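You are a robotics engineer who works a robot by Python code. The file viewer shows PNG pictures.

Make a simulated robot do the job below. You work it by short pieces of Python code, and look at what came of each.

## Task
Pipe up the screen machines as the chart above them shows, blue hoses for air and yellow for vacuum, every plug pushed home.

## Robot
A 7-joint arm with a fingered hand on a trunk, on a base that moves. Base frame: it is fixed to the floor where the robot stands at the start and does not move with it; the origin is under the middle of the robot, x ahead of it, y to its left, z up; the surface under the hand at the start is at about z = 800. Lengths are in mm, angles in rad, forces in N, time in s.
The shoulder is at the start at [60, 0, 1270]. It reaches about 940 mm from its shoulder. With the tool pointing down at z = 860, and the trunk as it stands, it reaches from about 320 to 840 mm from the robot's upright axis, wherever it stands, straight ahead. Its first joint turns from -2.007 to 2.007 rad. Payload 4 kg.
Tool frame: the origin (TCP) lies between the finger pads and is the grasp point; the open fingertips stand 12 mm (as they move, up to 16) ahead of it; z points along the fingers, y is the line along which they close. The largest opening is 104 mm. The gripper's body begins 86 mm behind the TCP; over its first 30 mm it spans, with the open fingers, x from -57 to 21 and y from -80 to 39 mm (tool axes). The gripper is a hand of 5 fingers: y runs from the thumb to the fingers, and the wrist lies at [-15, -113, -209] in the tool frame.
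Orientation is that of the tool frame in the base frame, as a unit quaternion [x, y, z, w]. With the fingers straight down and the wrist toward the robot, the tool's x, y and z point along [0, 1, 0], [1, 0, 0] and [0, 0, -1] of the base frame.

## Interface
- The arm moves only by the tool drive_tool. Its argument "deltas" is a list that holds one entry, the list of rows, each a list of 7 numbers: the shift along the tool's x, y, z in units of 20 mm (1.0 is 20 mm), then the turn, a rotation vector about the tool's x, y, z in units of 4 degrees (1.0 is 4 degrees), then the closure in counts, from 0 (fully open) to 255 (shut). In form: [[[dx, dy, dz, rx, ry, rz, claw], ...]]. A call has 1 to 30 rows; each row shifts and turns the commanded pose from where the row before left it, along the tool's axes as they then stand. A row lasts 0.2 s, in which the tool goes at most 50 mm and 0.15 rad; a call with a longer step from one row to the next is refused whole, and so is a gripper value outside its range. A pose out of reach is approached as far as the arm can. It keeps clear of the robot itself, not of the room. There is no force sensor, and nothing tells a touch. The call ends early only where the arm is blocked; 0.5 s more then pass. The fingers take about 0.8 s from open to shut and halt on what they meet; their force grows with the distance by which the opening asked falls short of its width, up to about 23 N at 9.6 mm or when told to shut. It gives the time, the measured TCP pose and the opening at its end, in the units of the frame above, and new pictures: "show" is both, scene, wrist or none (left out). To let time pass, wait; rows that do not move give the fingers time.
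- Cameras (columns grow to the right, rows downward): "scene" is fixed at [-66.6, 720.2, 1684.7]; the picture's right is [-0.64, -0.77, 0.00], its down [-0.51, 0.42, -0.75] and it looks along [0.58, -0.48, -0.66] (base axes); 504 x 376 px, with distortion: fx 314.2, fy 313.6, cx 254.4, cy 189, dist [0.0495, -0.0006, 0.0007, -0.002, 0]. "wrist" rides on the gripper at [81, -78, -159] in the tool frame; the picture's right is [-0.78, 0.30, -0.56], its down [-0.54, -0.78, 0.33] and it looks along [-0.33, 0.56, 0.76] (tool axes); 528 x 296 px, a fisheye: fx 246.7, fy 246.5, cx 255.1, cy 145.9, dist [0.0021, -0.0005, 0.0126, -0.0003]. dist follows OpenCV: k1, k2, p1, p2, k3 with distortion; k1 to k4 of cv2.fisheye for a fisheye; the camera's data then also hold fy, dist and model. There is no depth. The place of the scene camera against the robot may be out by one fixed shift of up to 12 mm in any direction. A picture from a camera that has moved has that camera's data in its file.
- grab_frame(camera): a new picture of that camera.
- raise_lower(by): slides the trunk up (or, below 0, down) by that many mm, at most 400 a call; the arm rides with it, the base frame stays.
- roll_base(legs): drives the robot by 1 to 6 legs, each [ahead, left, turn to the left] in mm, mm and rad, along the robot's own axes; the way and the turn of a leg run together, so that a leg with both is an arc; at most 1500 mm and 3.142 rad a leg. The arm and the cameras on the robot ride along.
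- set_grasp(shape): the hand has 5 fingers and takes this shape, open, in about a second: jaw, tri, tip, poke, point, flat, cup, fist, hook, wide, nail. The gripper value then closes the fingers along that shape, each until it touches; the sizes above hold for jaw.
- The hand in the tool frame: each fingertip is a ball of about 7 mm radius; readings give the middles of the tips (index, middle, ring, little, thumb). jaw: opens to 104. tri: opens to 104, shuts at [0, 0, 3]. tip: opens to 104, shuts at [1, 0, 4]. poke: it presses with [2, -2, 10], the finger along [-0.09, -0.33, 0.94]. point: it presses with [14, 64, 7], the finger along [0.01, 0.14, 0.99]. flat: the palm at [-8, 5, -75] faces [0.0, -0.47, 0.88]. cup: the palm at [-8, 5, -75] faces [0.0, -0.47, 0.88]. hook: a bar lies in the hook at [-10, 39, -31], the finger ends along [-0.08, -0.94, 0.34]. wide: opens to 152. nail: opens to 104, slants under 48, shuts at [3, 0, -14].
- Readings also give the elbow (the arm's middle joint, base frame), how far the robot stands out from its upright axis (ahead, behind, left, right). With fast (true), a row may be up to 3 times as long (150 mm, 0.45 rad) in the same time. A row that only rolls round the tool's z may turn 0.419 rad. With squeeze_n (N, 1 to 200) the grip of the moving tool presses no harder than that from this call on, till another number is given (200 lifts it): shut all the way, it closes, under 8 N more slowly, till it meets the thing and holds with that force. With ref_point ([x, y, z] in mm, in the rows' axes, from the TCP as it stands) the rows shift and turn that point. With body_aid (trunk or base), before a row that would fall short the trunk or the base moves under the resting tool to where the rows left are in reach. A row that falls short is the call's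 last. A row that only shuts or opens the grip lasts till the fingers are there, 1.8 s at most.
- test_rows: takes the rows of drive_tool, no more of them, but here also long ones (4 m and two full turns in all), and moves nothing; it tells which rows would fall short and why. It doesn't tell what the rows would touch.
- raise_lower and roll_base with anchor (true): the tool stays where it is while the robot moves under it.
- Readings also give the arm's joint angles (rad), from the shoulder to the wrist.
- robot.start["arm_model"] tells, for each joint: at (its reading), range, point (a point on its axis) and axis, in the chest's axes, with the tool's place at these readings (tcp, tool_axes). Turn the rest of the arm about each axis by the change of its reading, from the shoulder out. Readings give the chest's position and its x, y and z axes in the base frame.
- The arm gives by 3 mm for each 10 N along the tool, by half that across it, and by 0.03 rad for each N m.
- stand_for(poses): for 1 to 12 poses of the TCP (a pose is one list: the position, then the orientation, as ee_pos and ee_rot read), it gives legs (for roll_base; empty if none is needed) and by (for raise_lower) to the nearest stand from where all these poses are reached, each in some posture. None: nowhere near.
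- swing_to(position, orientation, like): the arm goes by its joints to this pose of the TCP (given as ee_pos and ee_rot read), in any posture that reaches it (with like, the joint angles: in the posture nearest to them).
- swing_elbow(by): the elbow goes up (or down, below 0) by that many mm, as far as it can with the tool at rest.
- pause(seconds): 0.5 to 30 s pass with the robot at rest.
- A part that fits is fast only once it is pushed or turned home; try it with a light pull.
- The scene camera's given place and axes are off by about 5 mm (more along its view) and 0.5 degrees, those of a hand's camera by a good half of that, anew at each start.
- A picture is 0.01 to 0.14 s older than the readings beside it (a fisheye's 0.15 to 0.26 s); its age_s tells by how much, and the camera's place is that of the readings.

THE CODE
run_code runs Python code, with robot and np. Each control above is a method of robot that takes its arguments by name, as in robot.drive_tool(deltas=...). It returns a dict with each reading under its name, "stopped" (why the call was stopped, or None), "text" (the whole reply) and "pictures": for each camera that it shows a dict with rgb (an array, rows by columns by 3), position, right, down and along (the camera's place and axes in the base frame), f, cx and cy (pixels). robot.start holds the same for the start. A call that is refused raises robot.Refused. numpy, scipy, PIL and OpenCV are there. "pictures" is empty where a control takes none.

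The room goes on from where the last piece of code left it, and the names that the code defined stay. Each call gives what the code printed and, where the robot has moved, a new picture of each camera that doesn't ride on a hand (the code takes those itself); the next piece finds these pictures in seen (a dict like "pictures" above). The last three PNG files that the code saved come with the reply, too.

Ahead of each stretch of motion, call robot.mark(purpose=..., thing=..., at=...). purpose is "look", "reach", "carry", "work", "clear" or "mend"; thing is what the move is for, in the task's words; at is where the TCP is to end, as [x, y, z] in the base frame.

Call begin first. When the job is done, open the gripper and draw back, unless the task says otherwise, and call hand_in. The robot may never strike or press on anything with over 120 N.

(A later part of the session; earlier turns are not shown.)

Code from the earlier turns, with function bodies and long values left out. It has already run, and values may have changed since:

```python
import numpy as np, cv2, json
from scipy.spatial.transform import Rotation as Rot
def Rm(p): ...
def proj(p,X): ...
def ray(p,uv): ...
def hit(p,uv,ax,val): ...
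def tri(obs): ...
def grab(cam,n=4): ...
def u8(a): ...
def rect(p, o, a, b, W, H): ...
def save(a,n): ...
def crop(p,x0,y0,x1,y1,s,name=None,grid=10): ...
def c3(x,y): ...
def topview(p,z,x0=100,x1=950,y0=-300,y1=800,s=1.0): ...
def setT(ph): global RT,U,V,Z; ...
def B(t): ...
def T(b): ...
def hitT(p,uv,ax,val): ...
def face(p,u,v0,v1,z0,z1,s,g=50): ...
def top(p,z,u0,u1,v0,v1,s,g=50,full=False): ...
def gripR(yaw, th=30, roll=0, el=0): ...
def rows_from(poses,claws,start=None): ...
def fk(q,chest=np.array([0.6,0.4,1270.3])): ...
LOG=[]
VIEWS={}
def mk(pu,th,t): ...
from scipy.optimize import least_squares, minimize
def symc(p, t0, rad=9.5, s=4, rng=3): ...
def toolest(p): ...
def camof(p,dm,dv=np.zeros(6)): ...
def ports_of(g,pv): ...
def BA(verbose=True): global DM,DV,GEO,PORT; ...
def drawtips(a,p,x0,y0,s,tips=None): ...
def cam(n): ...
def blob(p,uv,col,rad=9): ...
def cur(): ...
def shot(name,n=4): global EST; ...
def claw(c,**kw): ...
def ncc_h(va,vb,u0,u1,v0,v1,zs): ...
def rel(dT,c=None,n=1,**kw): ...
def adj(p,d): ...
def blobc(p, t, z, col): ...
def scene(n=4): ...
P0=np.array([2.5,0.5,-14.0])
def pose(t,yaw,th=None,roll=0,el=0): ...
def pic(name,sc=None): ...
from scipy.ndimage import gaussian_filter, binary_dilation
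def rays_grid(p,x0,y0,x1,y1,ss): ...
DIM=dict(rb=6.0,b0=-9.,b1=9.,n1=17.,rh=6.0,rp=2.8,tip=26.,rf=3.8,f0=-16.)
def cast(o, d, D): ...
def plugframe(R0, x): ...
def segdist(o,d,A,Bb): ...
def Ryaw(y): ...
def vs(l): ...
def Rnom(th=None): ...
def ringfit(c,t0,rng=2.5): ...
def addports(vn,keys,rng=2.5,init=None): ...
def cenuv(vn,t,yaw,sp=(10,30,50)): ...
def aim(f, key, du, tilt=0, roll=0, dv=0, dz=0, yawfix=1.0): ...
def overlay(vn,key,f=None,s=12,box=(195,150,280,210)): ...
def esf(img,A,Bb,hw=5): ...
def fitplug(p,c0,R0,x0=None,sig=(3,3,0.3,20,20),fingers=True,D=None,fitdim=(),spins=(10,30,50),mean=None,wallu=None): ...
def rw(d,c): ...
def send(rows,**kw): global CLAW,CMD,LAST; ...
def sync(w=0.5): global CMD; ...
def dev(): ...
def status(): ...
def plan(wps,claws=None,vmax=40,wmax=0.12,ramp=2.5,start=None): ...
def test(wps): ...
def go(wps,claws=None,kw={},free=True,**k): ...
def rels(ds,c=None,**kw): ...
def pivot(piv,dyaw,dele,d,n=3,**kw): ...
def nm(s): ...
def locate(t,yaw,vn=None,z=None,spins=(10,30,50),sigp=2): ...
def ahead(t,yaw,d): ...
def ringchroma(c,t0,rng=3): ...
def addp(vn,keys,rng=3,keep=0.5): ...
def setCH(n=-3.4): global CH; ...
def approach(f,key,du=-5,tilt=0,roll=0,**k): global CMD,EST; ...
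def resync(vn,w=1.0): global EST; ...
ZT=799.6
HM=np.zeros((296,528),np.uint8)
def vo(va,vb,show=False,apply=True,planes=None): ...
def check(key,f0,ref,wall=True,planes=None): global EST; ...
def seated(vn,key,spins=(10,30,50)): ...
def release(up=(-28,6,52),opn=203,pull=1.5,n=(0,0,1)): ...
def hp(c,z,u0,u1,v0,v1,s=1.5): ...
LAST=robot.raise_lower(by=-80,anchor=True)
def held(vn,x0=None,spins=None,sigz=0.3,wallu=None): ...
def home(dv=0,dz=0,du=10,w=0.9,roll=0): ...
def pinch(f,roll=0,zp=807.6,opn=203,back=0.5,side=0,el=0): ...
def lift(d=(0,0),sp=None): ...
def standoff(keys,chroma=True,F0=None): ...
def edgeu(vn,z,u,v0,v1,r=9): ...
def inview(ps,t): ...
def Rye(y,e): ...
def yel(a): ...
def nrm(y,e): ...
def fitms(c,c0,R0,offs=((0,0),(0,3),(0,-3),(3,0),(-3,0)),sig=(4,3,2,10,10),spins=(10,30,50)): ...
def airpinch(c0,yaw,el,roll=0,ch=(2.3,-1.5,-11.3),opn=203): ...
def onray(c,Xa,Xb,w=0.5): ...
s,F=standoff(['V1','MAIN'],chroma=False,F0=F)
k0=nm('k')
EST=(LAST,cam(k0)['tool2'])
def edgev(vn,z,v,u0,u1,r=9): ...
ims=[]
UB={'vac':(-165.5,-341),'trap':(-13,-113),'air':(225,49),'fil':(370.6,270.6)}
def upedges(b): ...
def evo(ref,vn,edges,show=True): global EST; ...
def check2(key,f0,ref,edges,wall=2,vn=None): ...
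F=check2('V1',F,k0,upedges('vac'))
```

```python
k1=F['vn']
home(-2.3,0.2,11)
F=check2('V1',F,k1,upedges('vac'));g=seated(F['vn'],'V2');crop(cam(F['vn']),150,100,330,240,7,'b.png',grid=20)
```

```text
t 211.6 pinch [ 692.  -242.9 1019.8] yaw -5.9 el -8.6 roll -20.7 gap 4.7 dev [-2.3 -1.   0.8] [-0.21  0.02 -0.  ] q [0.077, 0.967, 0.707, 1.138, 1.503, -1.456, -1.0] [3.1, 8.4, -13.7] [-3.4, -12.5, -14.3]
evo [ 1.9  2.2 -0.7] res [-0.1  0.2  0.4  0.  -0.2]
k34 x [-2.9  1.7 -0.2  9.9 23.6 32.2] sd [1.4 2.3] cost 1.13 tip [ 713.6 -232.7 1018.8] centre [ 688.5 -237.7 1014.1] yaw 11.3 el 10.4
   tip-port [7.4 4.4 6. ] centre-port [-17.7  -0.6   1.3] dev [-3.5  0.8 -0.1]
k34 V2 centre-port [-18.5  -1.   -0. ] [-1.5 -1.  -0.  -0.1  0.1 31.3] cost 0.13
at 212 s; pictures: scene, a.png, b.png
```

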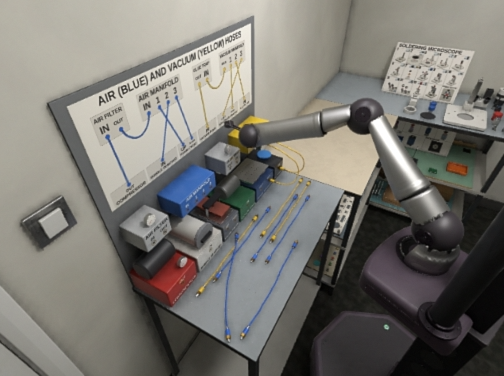

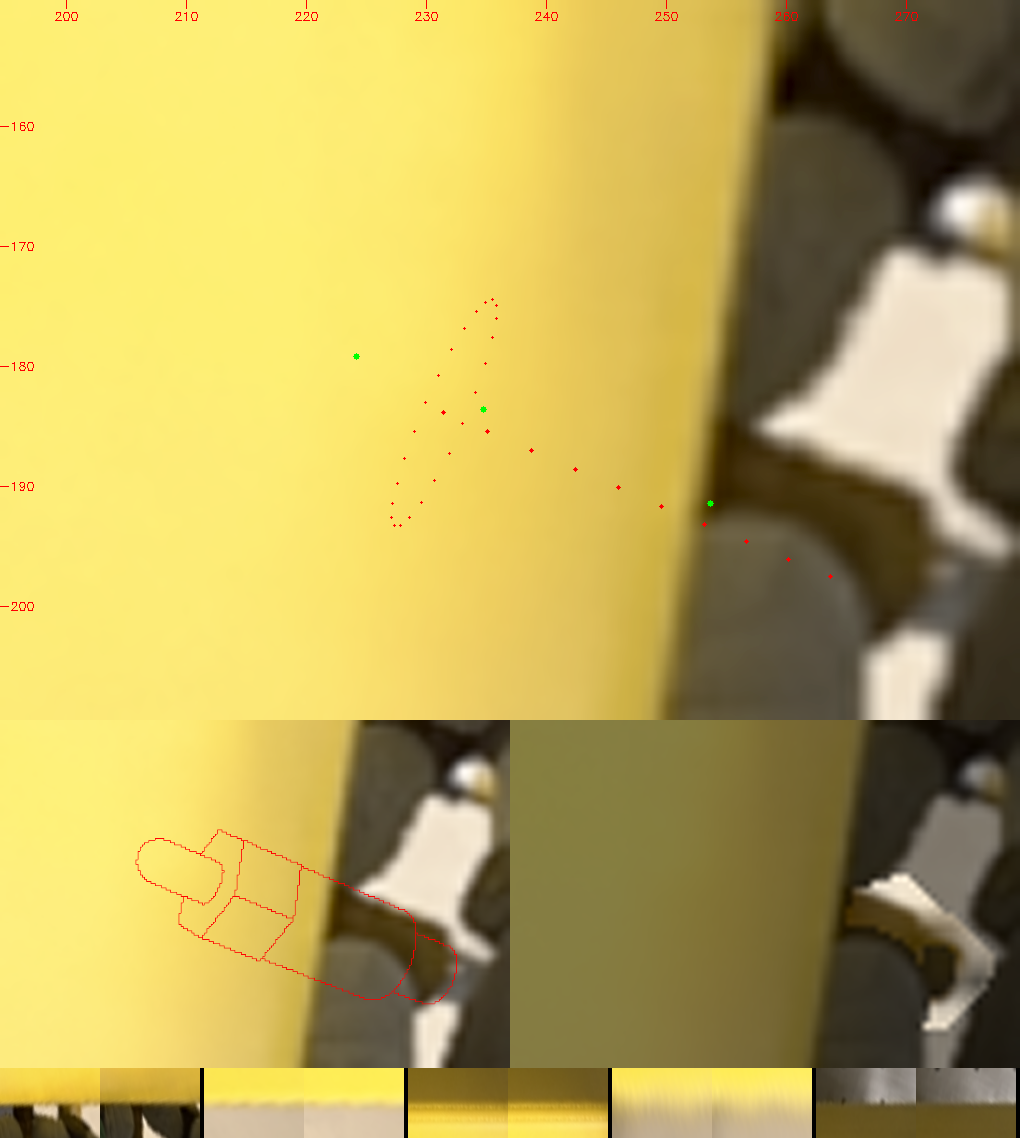

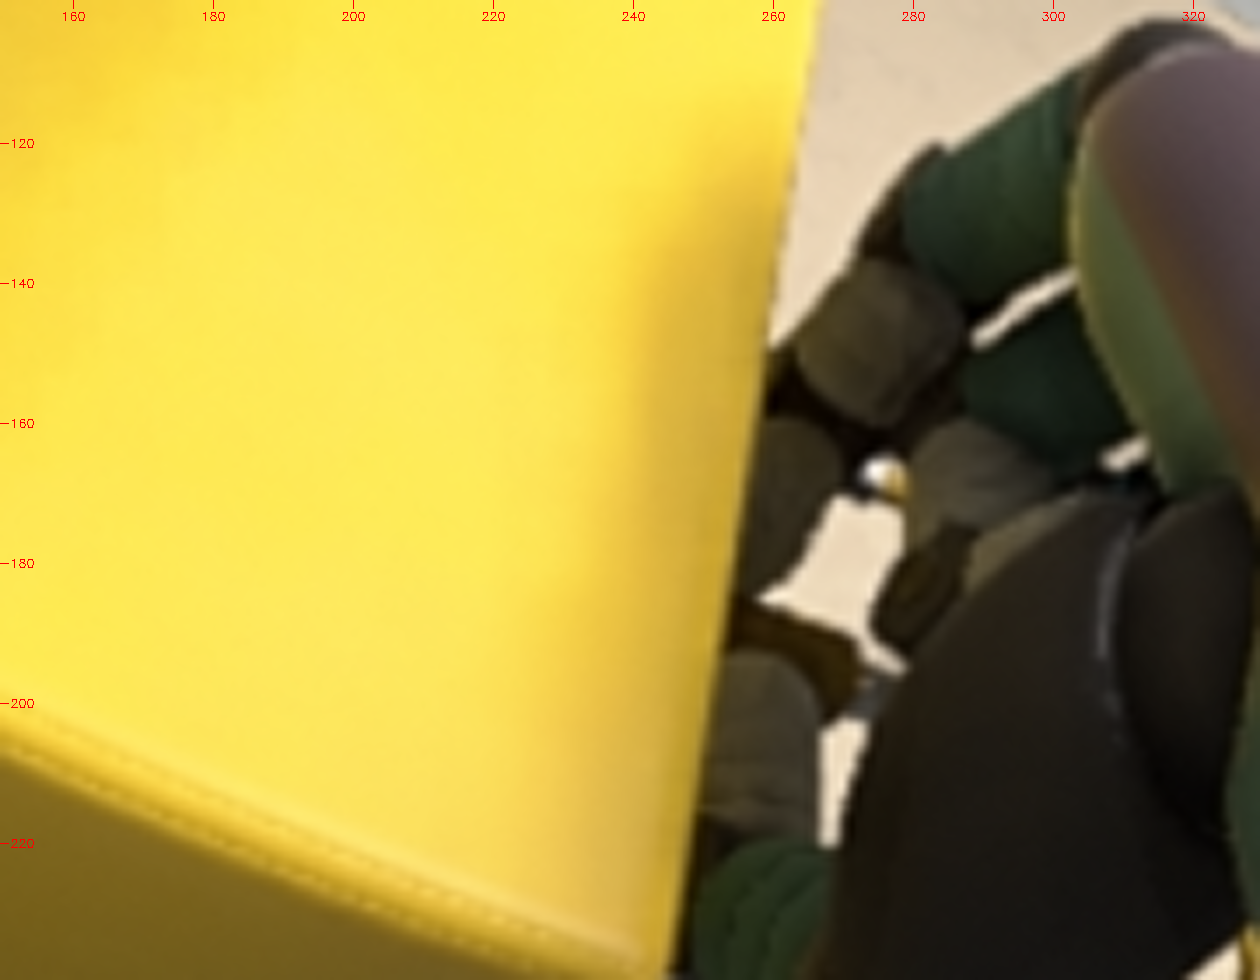

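```python
print(DIM)
ims=[]
for vn in [k0,k1,F['vn']]:
    a=top(cam(vn),1013,655,710,-295,-215,8,g=10,full=True);ims.append(u8(255*(a/255.)**0.55))
save(vs(ims),'a.png')
p=scene(8);crop(p,240,120,290,160,20,'b.png',grid=10)
```

```text
{'rb': 5.75, 'b0': -8.1, 'b1': 9.0, 'n1': 16.8, 'rh': 5.85, 'rp': 2.5, 'tip': 26.0, 'rf': 3.8, 'f0': -16.0}
at 212 s; pictures: a.png, b.png
```

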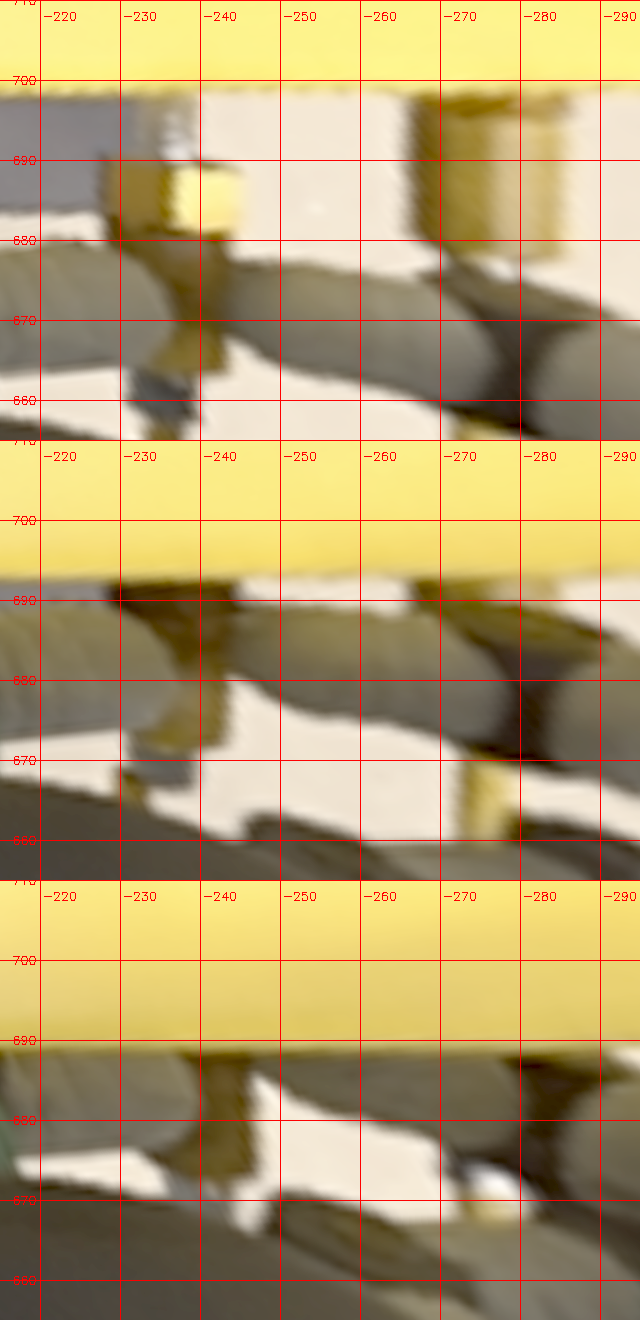

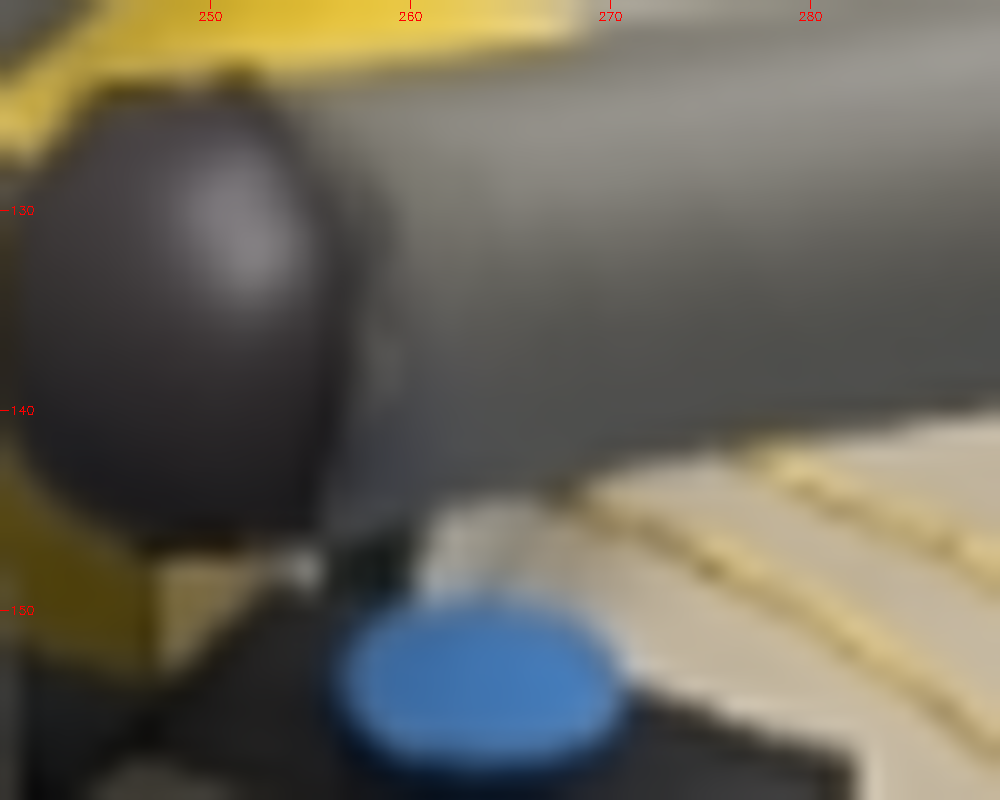

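```python
def rear(vn,key,names=None,w=45):
    t=T(PORT[key]);ims=[]
    for n_ in (names or [vn]):
        a=top(cam(n_),t[2],int(t[0])-51,int(t[0])+4,int(t[1])-58,int(t[1])+22,8,g=10,full=True);ims.append(u8(255*(a/255.)**0.55))
    save(vs(ims),'b.png')
k2=F['vn']
rels([[-1.5,0.7,0.7],[0,0.8,0.8],[1,0.6,-0.6],[1,0.6,1.6],[0.5,-1.6,0],[0.5,0.4,-1.0],[0,0,0]])
k3=nm('k');shot(k3);evo(k2,k3,upedges('vac'));print(dev());rear(k3,'V1',[k2,k3])
```

```text
t 213.6 pinch [ 691.5 -241.9 1020.2] yaw -5.9 el -8.5 roll -20.6 gap 4.4 dev [-4.3 -1.5 -0.3] [-0.09 -0.02 -0.09] q [0.072, 0.97, 0.705, 1.131, 1.504, -1.461, -1.002] [3.1, 8.4, -13.7] [-3.9, -11.7, -14.3]
evo [ 0.2 -0.5 -0.3] res [ 0.2 -0.2  0.1  0.1 -0.2]
(array([-4.7, -0.1, -0.7]), array([-0.12, -0.04, -0.11]))
at 214 s; pictures: scene, b.png
```

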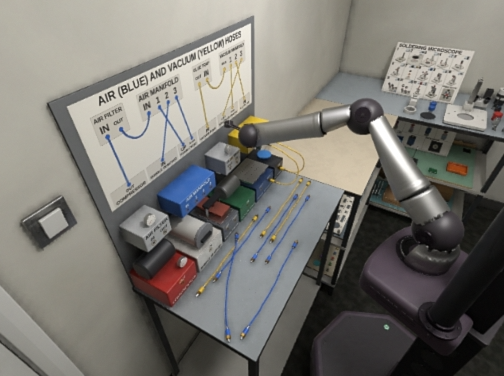

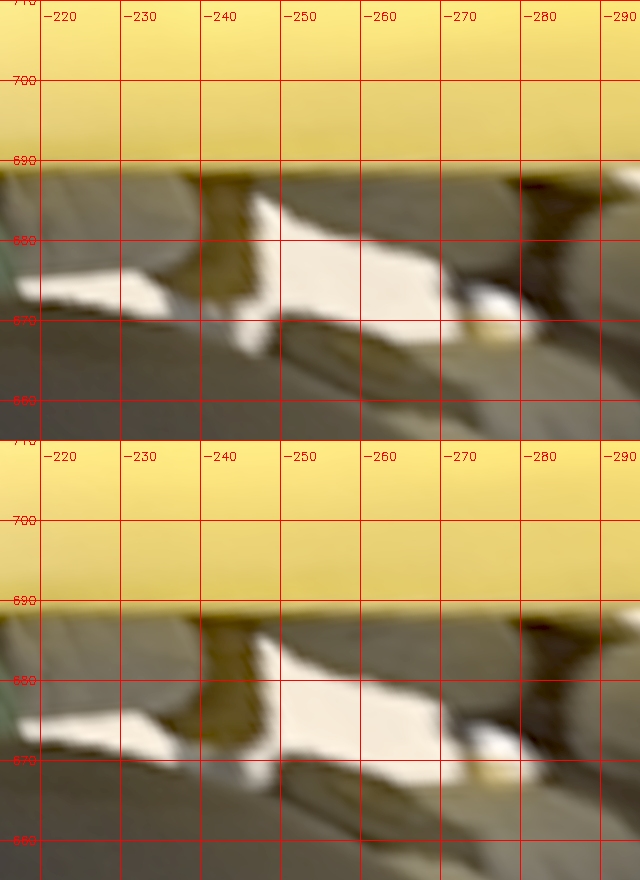

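```python
mk('mend','unload the jammed yellow plug at manifold port 1',[686,-241,1019])
rels([[-3,0,0],[-3,-0.3,-0.5],[-3,0,-0.3],[-1,0,0],[0,0,0]])
F=check2('V1',dict(x=np.r_[-3,1,0,1,6,32]),k3,upedges('vac'));k4=F['vn'];rear(k4,'V1',[k1,k3,k4])
```

```text
t 215.3 pinch [ 687.6 -240.7 1019.5] yaw -5.9 el -8.4 roll -20.7 gap 4.7 dev [ 1.8  0.1 -0.2] [-0.23 -0.09  0.02] q [0.086, 0.951, 0.709, 1.169, 1.506, -1.454, -0.983] [3.1, 8.4, -13.7] [1.5, -13.4, -15.4]
evo [-0.3  0.1 -0.1] res [-0.2  0.2 -0.1  0.1  0.1]
k36 x [-4.1  2.  -0.6  9.3 15.8 55.2] sd [0.6 1.1] cost 0.61 tip [ 708.6 -232.  1015.3] centre [ 682.9 -235.7 1013.8] yaw 8.2 el 3.3
   tip-port [2.5 5.2 2.5] centre-port [-23.2   1.5   1. ] dev [ 0.7  1.4 -0.9]
at 215 s; pictures: scene, a.png, b.png
```

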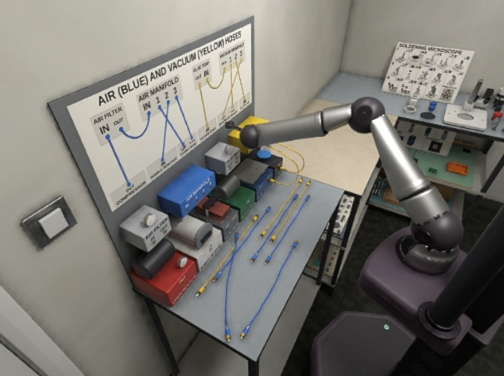

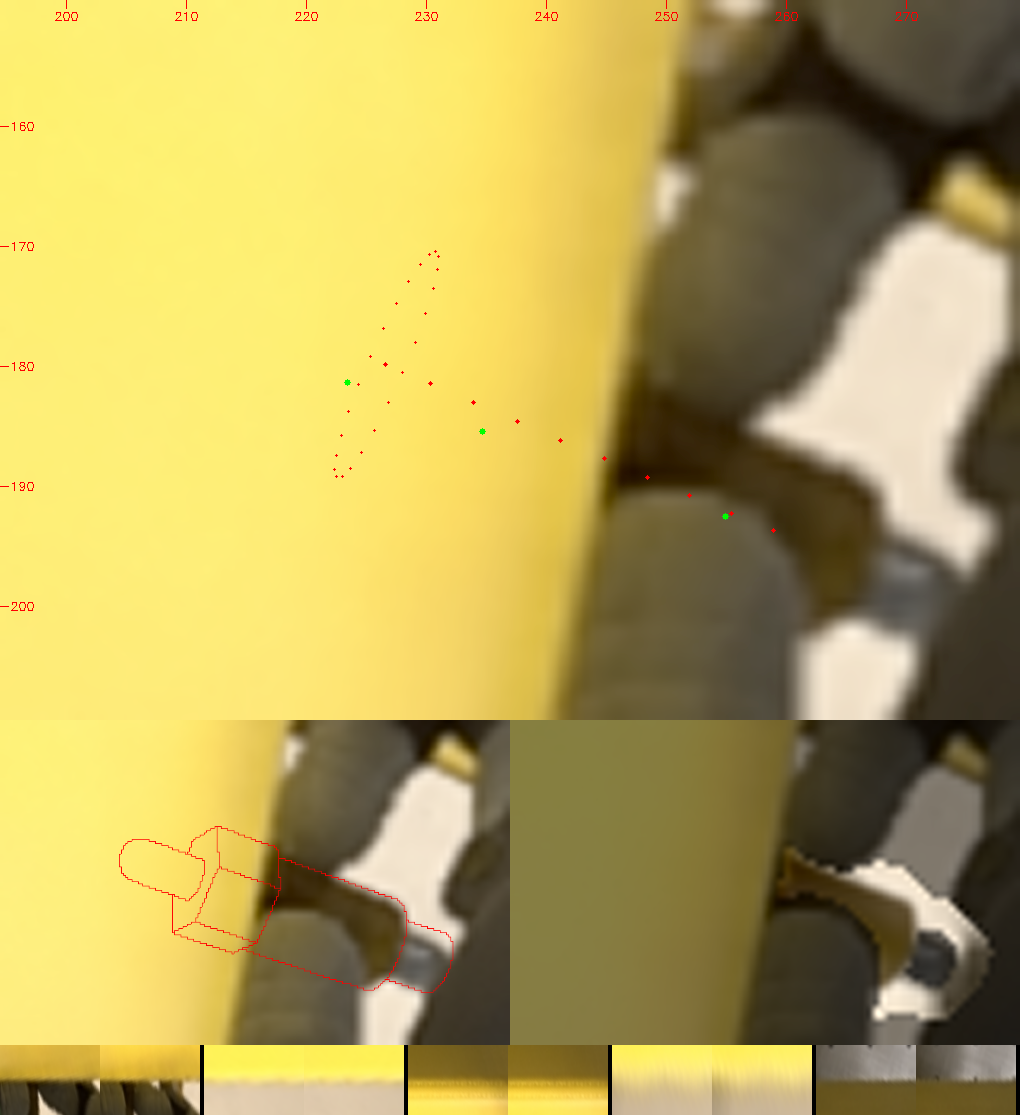

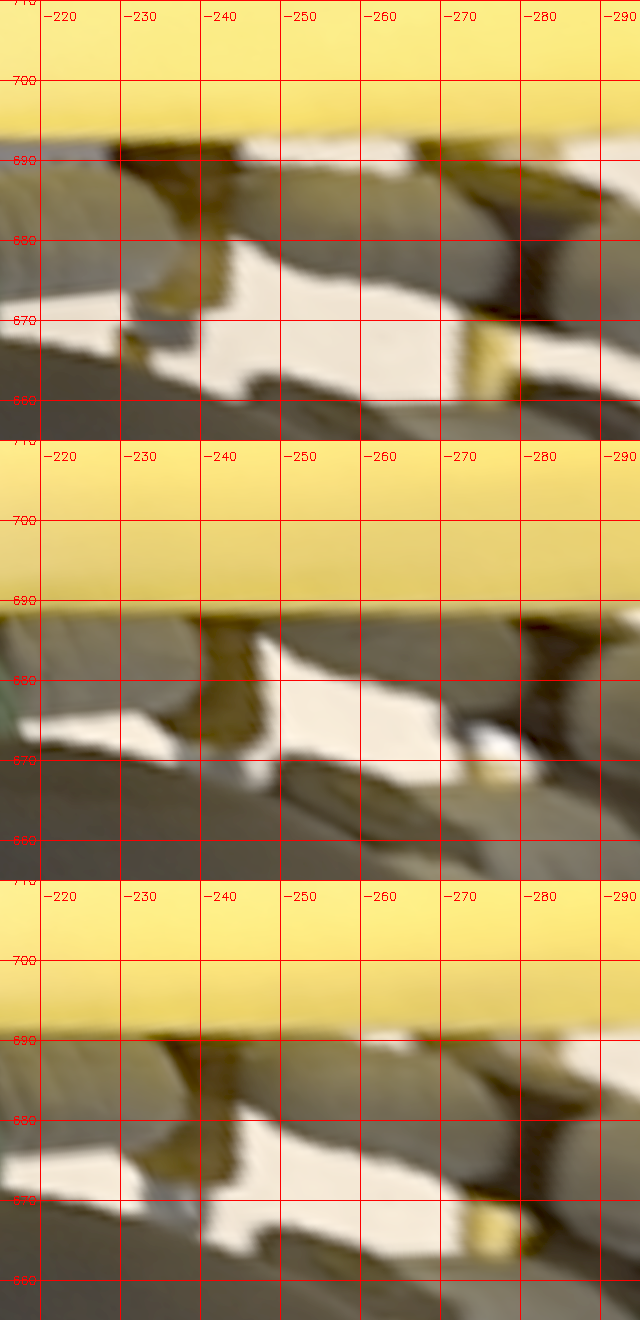

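```python
def circ(pre,du,r,n=8,turns=1,a0=45,c=(0,0),r1=None):
    N=int(n*turns);r1=r if r1 is None else r1
    pts=[np.array([0,0,0.]),np.array([pre*0.6,c[0],c[1]])]
    for i in range(N+1):
        a=np.radians(a0+360*i/n);rr=r+(r1-r)*i/N;pts.append(np.array([pre+du*i/N,c[0]+rr*np.cos(a),c[1]+rr*np.sin(a)]))
    pts+=[np.array([pre+du,c[0],c[1]])]*2
    return np.diff(np.array(pts),axis=0)
mk('work','push the yellow plug into vacuum manifold port 1',[695,-240,1019])
rels(circ(5,4.5,2.4,c=(0,0.6),turns=1.125))
k5=nm('k');shot(k5);evo(k4,k5,upedges('vac'));print(dev());rear(k5,'V1',[k4,k5])
```

```text
t 218.0 pinch [ 691.7 -240.8 1021.4] yaw -5.8 el -8.3 roll -20.8 gap 3.0 dev [-3.7 -0.1  1.1] [-0.25 -0.2   0.04] q [0.073, 0.965, 0.705, 1.136, 1.506, -1.459, -0.998] [3.9, 8.0, -13.0] [-1.4, -13.0, -16.0]
evo [-0.2  0.4 -0.2] res [ 0.4 -0.4 -0.   0.1  0. ]
(array([-5. ,  0.7,  0.1]), array([-0.22, -0.14, -0.03]))
at 218 s; pictures: scene, b.png
```

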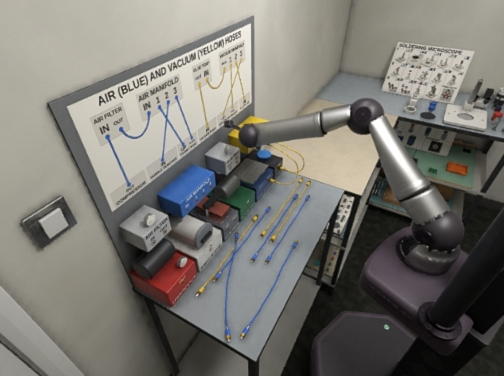

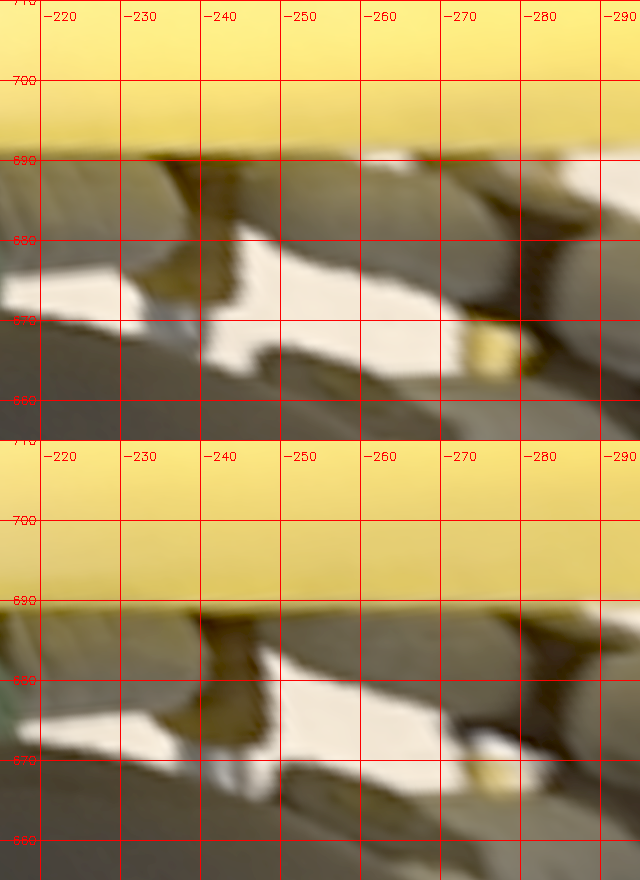

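```python
def bestviews(key,k=4):
    out=[]
    for n_,v_ in VIEWS.items():
        try: c_=cam(n_)
        except Exception: continue
        d=T(PORT[key]-c_['position']);uv=proj(c_,PORT[key]);dist=np.linalg.norm(d)
        if 10<uv[0]<518 and 10<uv[1]<286 and d[0]>20 and not HM[int(uv[1]),int(uv[0])]: out.append((d[0]/dist/dist*1000,n_,round(dist),round(np.degrees(np.arccos(d[0]/dist)))))
    return sorted(out)[::-1][:k]
rows=[]
for key in ['V1','MAIN','V2','RIGHT']:
    b=bestviews(key,6);print(key,b);t=T(PORT[key]);r=[]
    for _,n_,_,_ in b:
        a=rect(cam(n_),B([t[0],t[1]+12,t[2]+12]),-V/9,-Z/9,216,216).copy();cv2.circle(a,(108,108),2,(255,0,0),-1);cv2.circle(a,(108,108),int(2.5*9),(255,0,0),1);r.append(a)
    rows.append(np.hstack(r))
save(vs(rows),'a.png')
for L in LOG:
    p_=np.array(L['ee_pos']);R_=Rot.from_quat(L['ee_rot']).as_matrix();t=T(p_+R_@P0)
    if (t[0]>605 and t[2]<870 and t[2]>840) or (t[0]>665): print(L['time'],t.round(1),L['finger_gap'],L['fingertips'][0],L['fingertips'][4])
```

```text
V1 [(np.float64(2.622574514460157), 'l2', 297, 39), (np.float64(2.6095239936268966), 'l1', 300, 38), (np.float64(1.737590310701693), 's14', 184, 71), (np.float64(1.4160378522198742), 's31', 193, 74), (np.float64(1.1111531900331262), 'w1', 581, 50), (np.float64(0.45756139508828464), 'n8', 717, 71)]
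MAIN [(np.float64(7.660308697161722), 'r26', 83, 50), (np.float64(2.8945372885585963), 'l2', 283, 35), (np.float64(2.3697229085722387), 'l1', 315, 42), (np.float64(1.8938300740867007), 's31', 167, 72), (np.float64(1.82443413340215), 's14', 179, 71), (np.float64(1.6184783439097334), 'l3', 374, 53)]
V2 [(np.float64(8.326797224832946), 'r9', 87, 43), (np.float64(2.754934452863785), 'l1', 292, 36), (np.float64(2.3487067544437172), 'l2', 314, 43), (np.float64(1.5327119005426548), 's14', 196, 73), (np.float64(1.0963594180269367), 'w1', 585, 50), (np.float64(1.0878376419575249), 's31', 220, 76)]
RIGHT [(np.float64(1.9007085360713567), 'h28', 506, 16), (np.float64(1.6330608841578973), 's1', 179, 73), (np.float64(1.4074374553831794), 's21', 193, 74), (np.float64(1.390770215046262), 's22', 198, 74), (np.float64(1.1770768410702184), 'l1', 384, 63), (np.float64(0.9430297577986917), 'c20', 596, 56)]
13.8 [606.5 296.4 851.7] 21.5 [-0.2, 17.0, 3.6] [0.1, -19.0, 2.9]
57.5 [613.2  33.8 847.5] 5.1 [4.2, 7.7, -13.1] [2.6, -12.7, -15.1]
61.0 [624.7  32.  848. ] 5.0 [3.8, 7.9, -13.7] [2.4, -11.4, -15.7]
62.7 [627.1  34.8 850.5] 4.3 [3.9, 8.3, -13.0] [2.8, -12.4, -16.2]
63.6 [629.7  33.7 850.7] 4.0 [3.9, 8.3, -13.0] [0.7, -11.0, -16.3]
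64.6 [629.9  33.6 852.8] 4.1 [3.9, 8.3, -13.0] [0.1, -11.0, -16.0]
65.8 [626.9  35.1 852.1] 3.6 [4.0, 6.9, -13.7] [3.9, -12.1, -14.5]
66.5 [627.7  35.6 852.6] 3.4 [4.0, 6.9, -13.7] [3.9, -12.1, -14.5]
68.0 [630.8  34.1 851.8] 3.5 [3.8, 8.3, -12.7] [2.5, -12.5, -14.8]
68.9 [631.8  34.7 852.3] 3.5 [3.9, 7.8, -13.0] [2.5, -12.5, -14.8]
69.8 [633.   33.3 851.7] 3.5 [3.9, 8.2, -12.3] [1.1, -11.7, -16.1]
103.9 [ 613.  -334.5  850.8] 3.9 [4.0, 8.5, -13.3] [2.1, -13.5, -14.7]
105.5 [ 621.8 -333.9  853.9] 3.8 [4.7, 8.1, -12.5] [2.2, -11.3, -15.0]
107.0 [ 626.4 -332.   849.4] 3.8 [3.2, 8.6, -13.6] [0.5, -12.2, -16.1]
108.3 [ 629.2 -331.9  851.7] 3.5 [3.2, 8.6, -13.6] [1.2, -11.8, -15.7]
109.1 [ 630.6 -331.6  853. ] 3.5 [3.2, 8.6, -13.6] [1.3, -12.3, -14.8]
110.1 [ 630.8 -331.8  853.2] 3.5 [3.2, 8.6, -13.6] [1.3, -12.3, -14.8]
111.0 [ 628.7 -331.9  852.3] 3.4 [3.2, 8.6, -13.6] [1.5, -12.0, -15.6]
131.6 [ 673.5 -279.1 1016.5] 4.4 [3.9, 8.7, -12.7] [1.8, -12.7, -13.9]
133.0 [ 682.6 -278.7 1016.6] 5.0 [3.6, 8.1, -13.6] [0.7, -14.0, -14.9]
135.1 [ 690.1 -278.  1015.7] 5.4 [3.6, 8.1, -13.6] [1.5, -13.0, -15.8]
136.0 [ 689.2 -278.5 1015.2] 5.0 [3.6, 8.1, -13.6] [2.6, -12.7, -15.1]
137.8 [ 665.7 -271.4 1063.6] 21.9 [2.1, 18.2, -12.4] [1.6, -19.1, -15.3]
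180.9 [ 612.5 -236.1  850.6] 4.6 [4.1, 8.6, -14.3] [2.3, -12.6, -15.3]
182.9 [ 623.8 -235.9  851.6] 4.0 [3.6, 7.1, -12.6] [1.8, -11.6, -15.5]
185.0 [ 631.3 -236.1  853.7] 4.0 [5.3, 7.9, -14.0] [1.8, -11.6, -15.5]
185.7 [ 630.6 -236.2  853.5] 4.2 [5.3, 7.9, -14.0] [1.8, -11.6, -15.5]
207.8 [ 671.  -241.2 1017.3] 5.6 [5.3, 7.7, -13.7] [2.9, -13.2, -15.1]
209.5 [ 685.1 -238.8 1017. ] 4.6 [3.1, 8.4, -13.7] [2.0, -13.3, -14.2]
211.6 [ 692.  -242.9 1019.8] 4.7 [3.1, 8.4, -13.7] [-3.4, -12.5, -14.3]
213.6 [ 691.5 -241.9 1020.2] 4.4 [3.1, 8.4, -13.7] [-3.9, -11.7, -14.3]
215.3 [ 687.6 -240.7 1019.5] 4.7 [3.1, 8.4, -13.7] [1.5, -13.4, -15.4]
218.0 [ 691.7 -240.8 1021.4] 3.0 [3.9, 8.0, -13.0] [-1.4, -13.0, -16.0]
at 218 s; pictures: a.png
```

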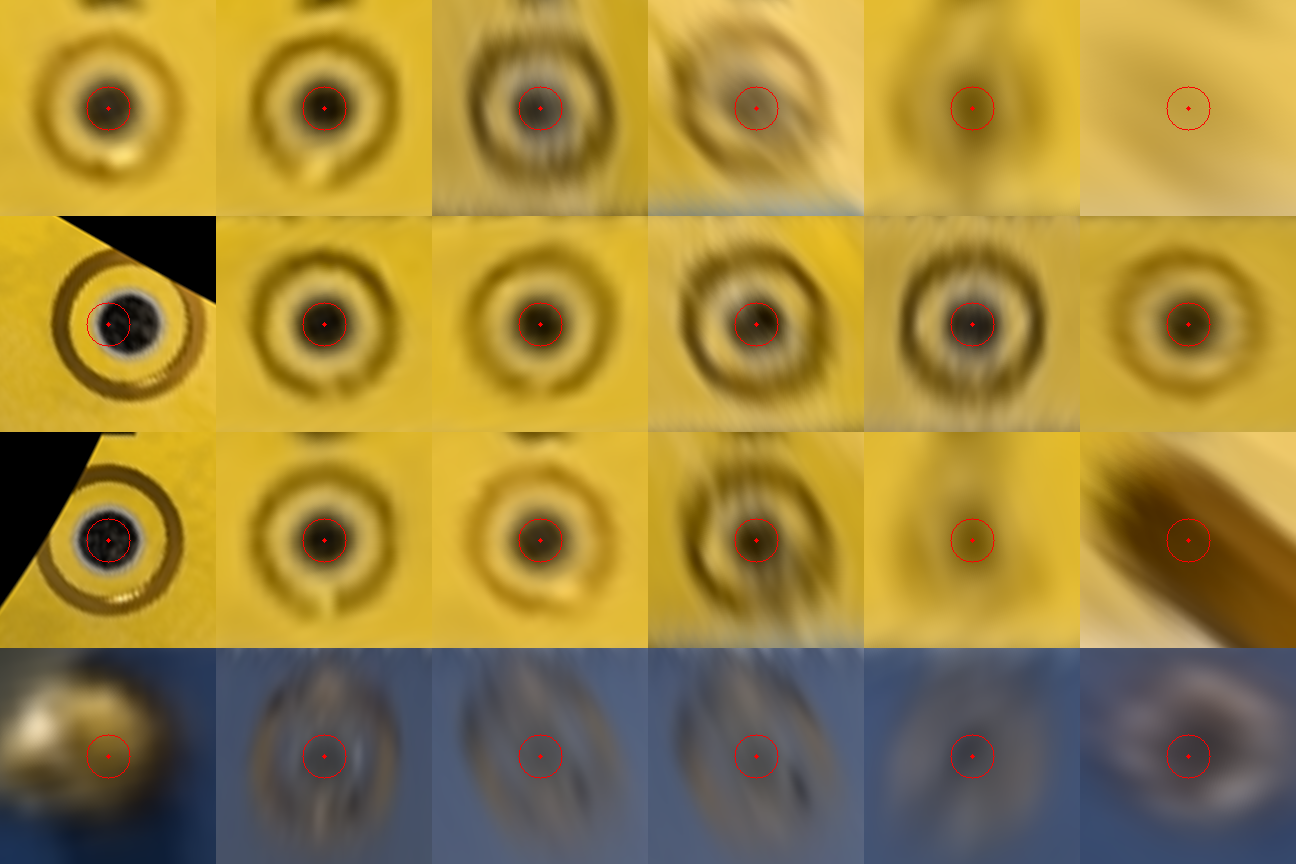

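```python
rels([[-3.5,0,-0.5],[-2,-0.4,-1.6],[0,-0.4,-1.4],[1,0,0],[1.5,0,0],[0,0,0]])
k6=nm('k');shot(k6);evo(k5,k6,upedges('vac'));print(dev(),T(cur()[0]+cur()[1]@P0).round(1));rear(k6,'V1',[k5,k6])
```

```text
t 219.4 pinch [ 690.4 -241.8 1019.4] yaw -5.9 el -8.1 roll -20.7 gap 3.5 dev [-1.9 -0.3  2.6] [-0.17 -0.46 -0.02] q [0.077, 0.963, 0.705, 1.145, 1.504, -1.456, -0.991] [4.1, 8.0, -14.0] [-1.4, -13.0, -16.0]
evo [0.6 0.4 0.9] res [-0.3  0.3  0.2 -0.4  0. ]
(array([-2.6,  1.8,  2.3]), array([-0.16, -0.41, -0.03])) [ 689.8 -239.8 1019.1]
at 219 s; pictures: scene, b.png
```

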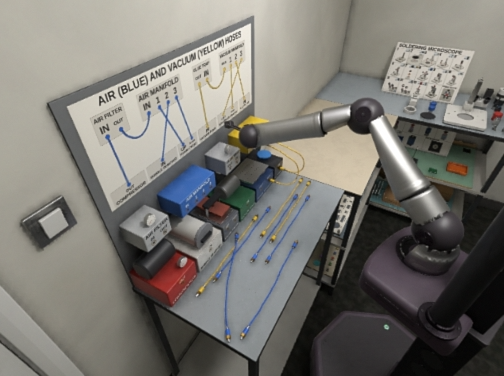

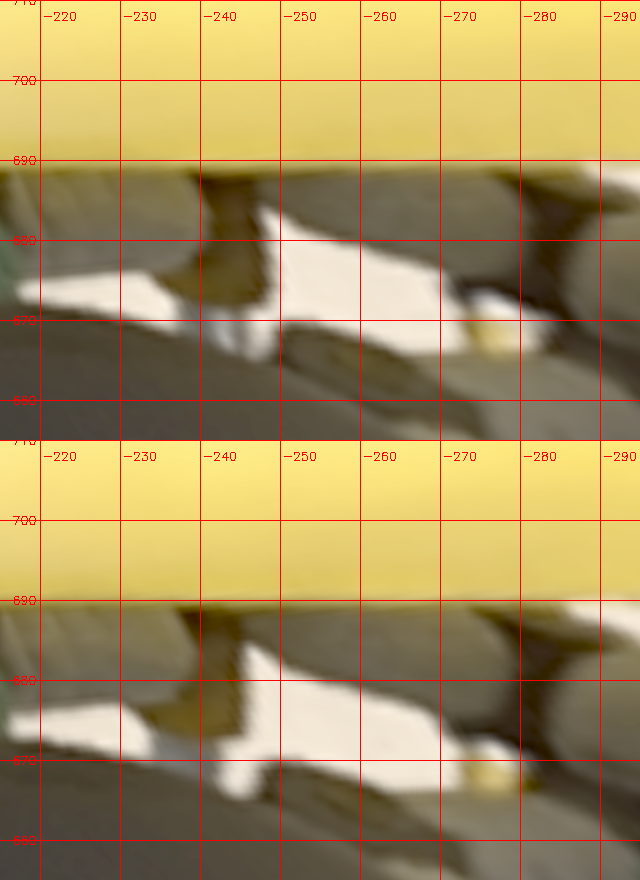

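```python
rels([[0,-0.9,-0.5],[0,-0.9,-0.5],[0.5,-0.8,-0.4],[1,-0.4,0],[1,0,0],[0,0,0]])
k7=nm('k');shot(k7);evo(k0,k7,upedges('vac'));print(dev(),T(cur()[0]+cur()[1]@P0).round(1));rear(k7,'V1',[k6,k7])
```

```text
t 220.6 pinch [ 690.8 -242.2 1019. ] yaw -5.9 el -8.1 roll -20.8 gap 3.8 dev [-4.1  2.3  3.6] [-0.28 -0.44 -0.04] q [0.077, 0.967, 0.703, 1.14, 1.503, -1.452, -0.991] [4.1, 8.0, -14.0] [-1.4, -13.0, -16.0]
evo [-0.5 -0.2  0.6] res [-0.3  0.3  0.3 -0.3 -0.2]
(array([-4.8,  4.2,  3.3]), array([-0.23, -0.45, -0.02])) [ 690.1 -240.3 1018.7]
at 221 s; pictures: scene, b.png
```

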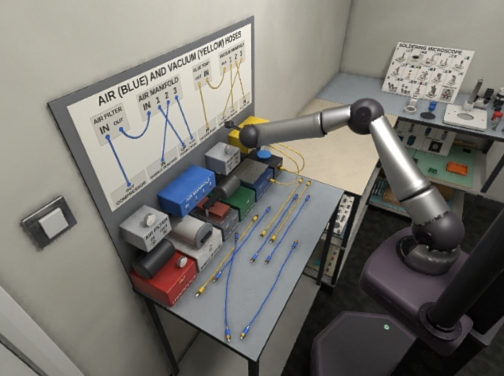

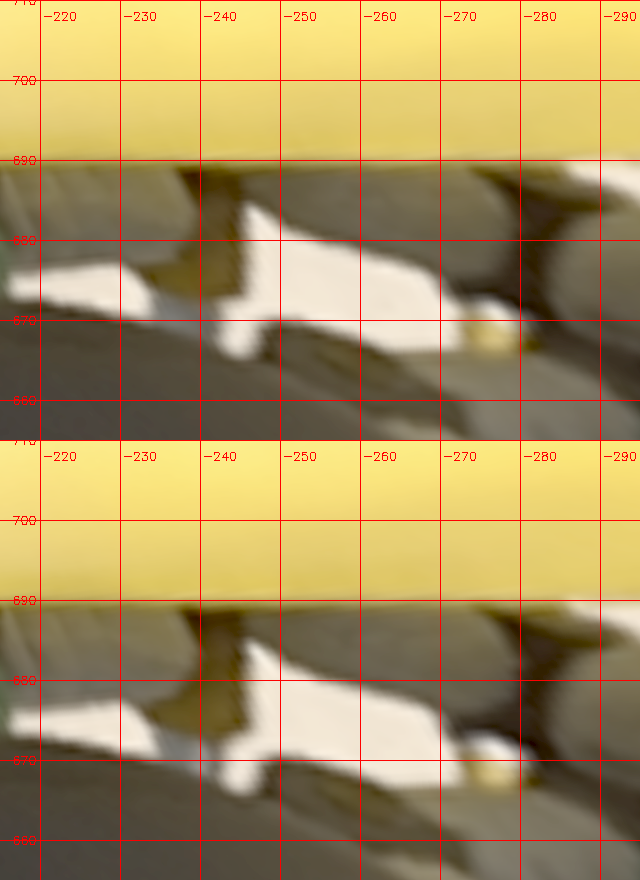

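```python
c=cam(k0);tp,tR=c['tool2'];pin=T(tp+tR@P0);print('pinch',pin.round(1),'u row in tool axes',(tR.T@U).round(3))
for uv in [(238,200),(237,212),(230,224),(232,234),(245,240),(260,248),(262,228),(275,260),(250,168),(252,155),(262,142),(270,125),(285,114),(304,108),(303,135)]:
    r=ray(c,uv);r=r/np.linalg.norm(r);print(uv,[(d,(T(c['position']+d*r)-pin).round(0).tolist()) for d in (110,140,170,200)])
print(edgeu(k0,1057,706,-235,-180)[0],edgeu(k7,1057,706,-235,-180)[0],edgeu(s,1057,706,-235,-180)[0])
save(vs([u8(255*(crop(cam(n_),190,120,340,280,5,grid=10)/255.)**0.6) for n_ in (k0,k7)]),'a.png')
```

```text
pinch [ 671.2 -239.1 1016.6] u row in tool axes [ 0.977 -0.043  0.209]
(238, 200) [(110, [22.0, 58.0, 42.0]), (140, [16.0, 39.0, 20.0]), (170, [9.0, 20.0, -2.0]), (200, [3.0, 1.0, -24.0])]
(237, 212) [(110, [21.0, 63.0, 39.0]), (140, [14.0, 44.0, 17.0]), (170, [7.0, 26.0, -6.0]), (200, [-0.0, 8.0, -29.0])]
(230, 224) [(110, [22.0, 67.0, 36.0]), (140, [15.0, 51.0, 12.0]), (170, [8.0, 34.0, -12.0]), (200, [2.0, 17.0, -36.0])]
(232, 234) [(110, [19.0, 71.0, 34.0]), (140, [12.0, 55.0, 10.0]), (170, [5.0, 39.0, -15.0]), (200, [-3.0, 23.0, -39.0])]
(245, 240) [(110, [13.0, 72.0, 35.0]), (140, [4.0, 57.0, 11.0]), (170, [-5.0, 41.0, -13.0]), (200, [-14.0, 26.0, -37.0])]
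(260, 248) [(110, [6.0, 75.0, 36.0]), (140, [-4.0, 60.0, 13.0]), (170, [-15.0, 45.0, -11.0]), (200, [-26.0, 30.0, -35.0])]
(262, 228) [(110, [9.0, 67.0, 41.0]), (140, [-2.0, 50.0, 18.0]), (170, [-12.0, 33.0, -4.0]), (200, [-22.0, 16.0, -27.0])]
(275, 260) [(110, [-1.0, 79.0, 37.0]), (140, [-14.0, 65.0, 14.0]), (170, [-26.0, 51.0, -9.0]), (200, [-39.0, 38.0, -33.0])]
(250, 168) [(110, [23.0, 48.0, 53.0]), (140, [17.0, 25.0, 34.0]), (170, [10.0, 3.0, 15.0]), (200, [4.0, -19.0, -4.0])]
(252, 155) [(110, [25.0, 44.0, 57.0]), (140, [19.0, 20.0, 39.0]), (170, [13.0, -3.0, 21.0]), (200, [7.0, -26.0, 3.0])]
(262, 142) [(110, [23.0, 40.0, 63.0]), (140, [17.0, 15.0, 47.0]), (170, [10.0, -9.0, 31.0]), (200, [4.0, -33.0, 14.0])]
(270, 125) [(110, [23.0, 35.0, 70.0]), (140, [17.0, 10.0, 56.0]), (170, [11.0, -16.0, 42.0]), (200, [4.0, -41.0, 27.0])]
(285, 114) [(110, [20.0, 33.0, 77.0]), (140, [12.0, 6.0, 65.0]), (170, [5.0, -20.0, 52.0]), (200, [-2.0, -46.0, 40.0])]
(304, 108) [(110, [14.0, 32.0, 84.0]), (140, [5.0, 5.0, 73.0]), (170, [-4.0, -21.0, 62.0]), (200, [-13.0, -48.0, 52.0])]
(303, 135) [(110, [9.0, 38.0, 75.0]), (140, [-2.0, 13.0, 61.0]), (170, [-12.0, -12.0, 48.0]), (200, [-22.0, -37.0, 35.0])]
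705.2952491714719 705.4321176340167 705.0546849325152
at 221 s; pictures: a.png
```

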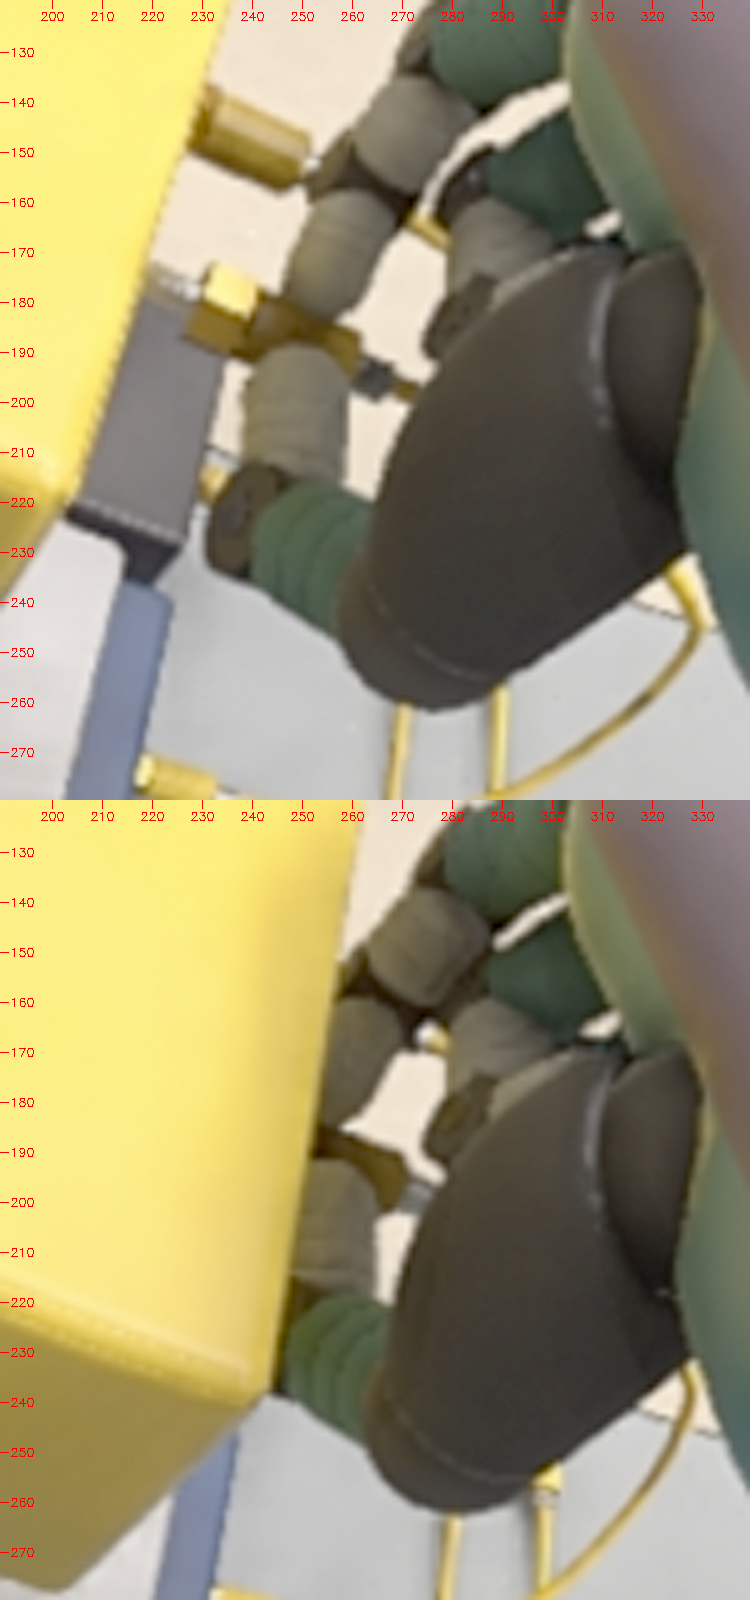

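```python
mk('mend','free the jammed yellow plug at manifold port 1',[680,-240,1019])
rels([[-3,2.2,2.2],[-3,1.4,1.2],[-2,0,0]])
rels([[-2,0,0],[-3,0,0],[-2,0,0],[0,0,0]],squeeze_n=7)
F=check2('V1',dict(x=np.r_[-3,1,0,1,8,40]),k0,upedges('vac'));k8=F['vn'];rear(k8,'V1',[k0,k8])
```

```text
t 221.9 pinch [ 688.7 -240.2 1019.1] yaw -6.0 el -8.4 roll -20.7 gap 3.5 dev [1.9 0.7 0.3] [-0.22 -0.11 -0.09] q [0.082, 0.953, 0.707, 1.164, 1.508, -1.457, -0.984] [5.1, 8.0, -14.2] [0.6, -12.5, -14.5]
t 223.1 pinch [ 683.5 -240.9 1020. ] yaw -5.9 el -8.4 roll -20.6 gap 4.2 dev [3.7 0.1 1.2] [-0.11 -0.13 -0.08] q [0.094, 0.939, 0.71, 1.196, 1.51, -1.452, -0.969] [4.3, 7.7, -13.4] [2.3, -13.1, -14.3]
evo [-0.3 -0.3 -0.7] res [-0.5  0.5  0.2  0.2 -0.3]
k40 x [-2.7  2.  -0.2  4.  16.8 44.8] sd [0.5 0.9] cost 0.82 tip [ 705.3 -234.2 1015.4] centre [ 679.5 -235.9 1012.7] yaw 3.6 el 6.0
   tip-port [-0.9  2.9  2.6] centre-port [-26.7   1.2  -0.1] dev [ 1.7  1.4 -1.2]
at 224 s; pictures: scene, a.png, b.png
```

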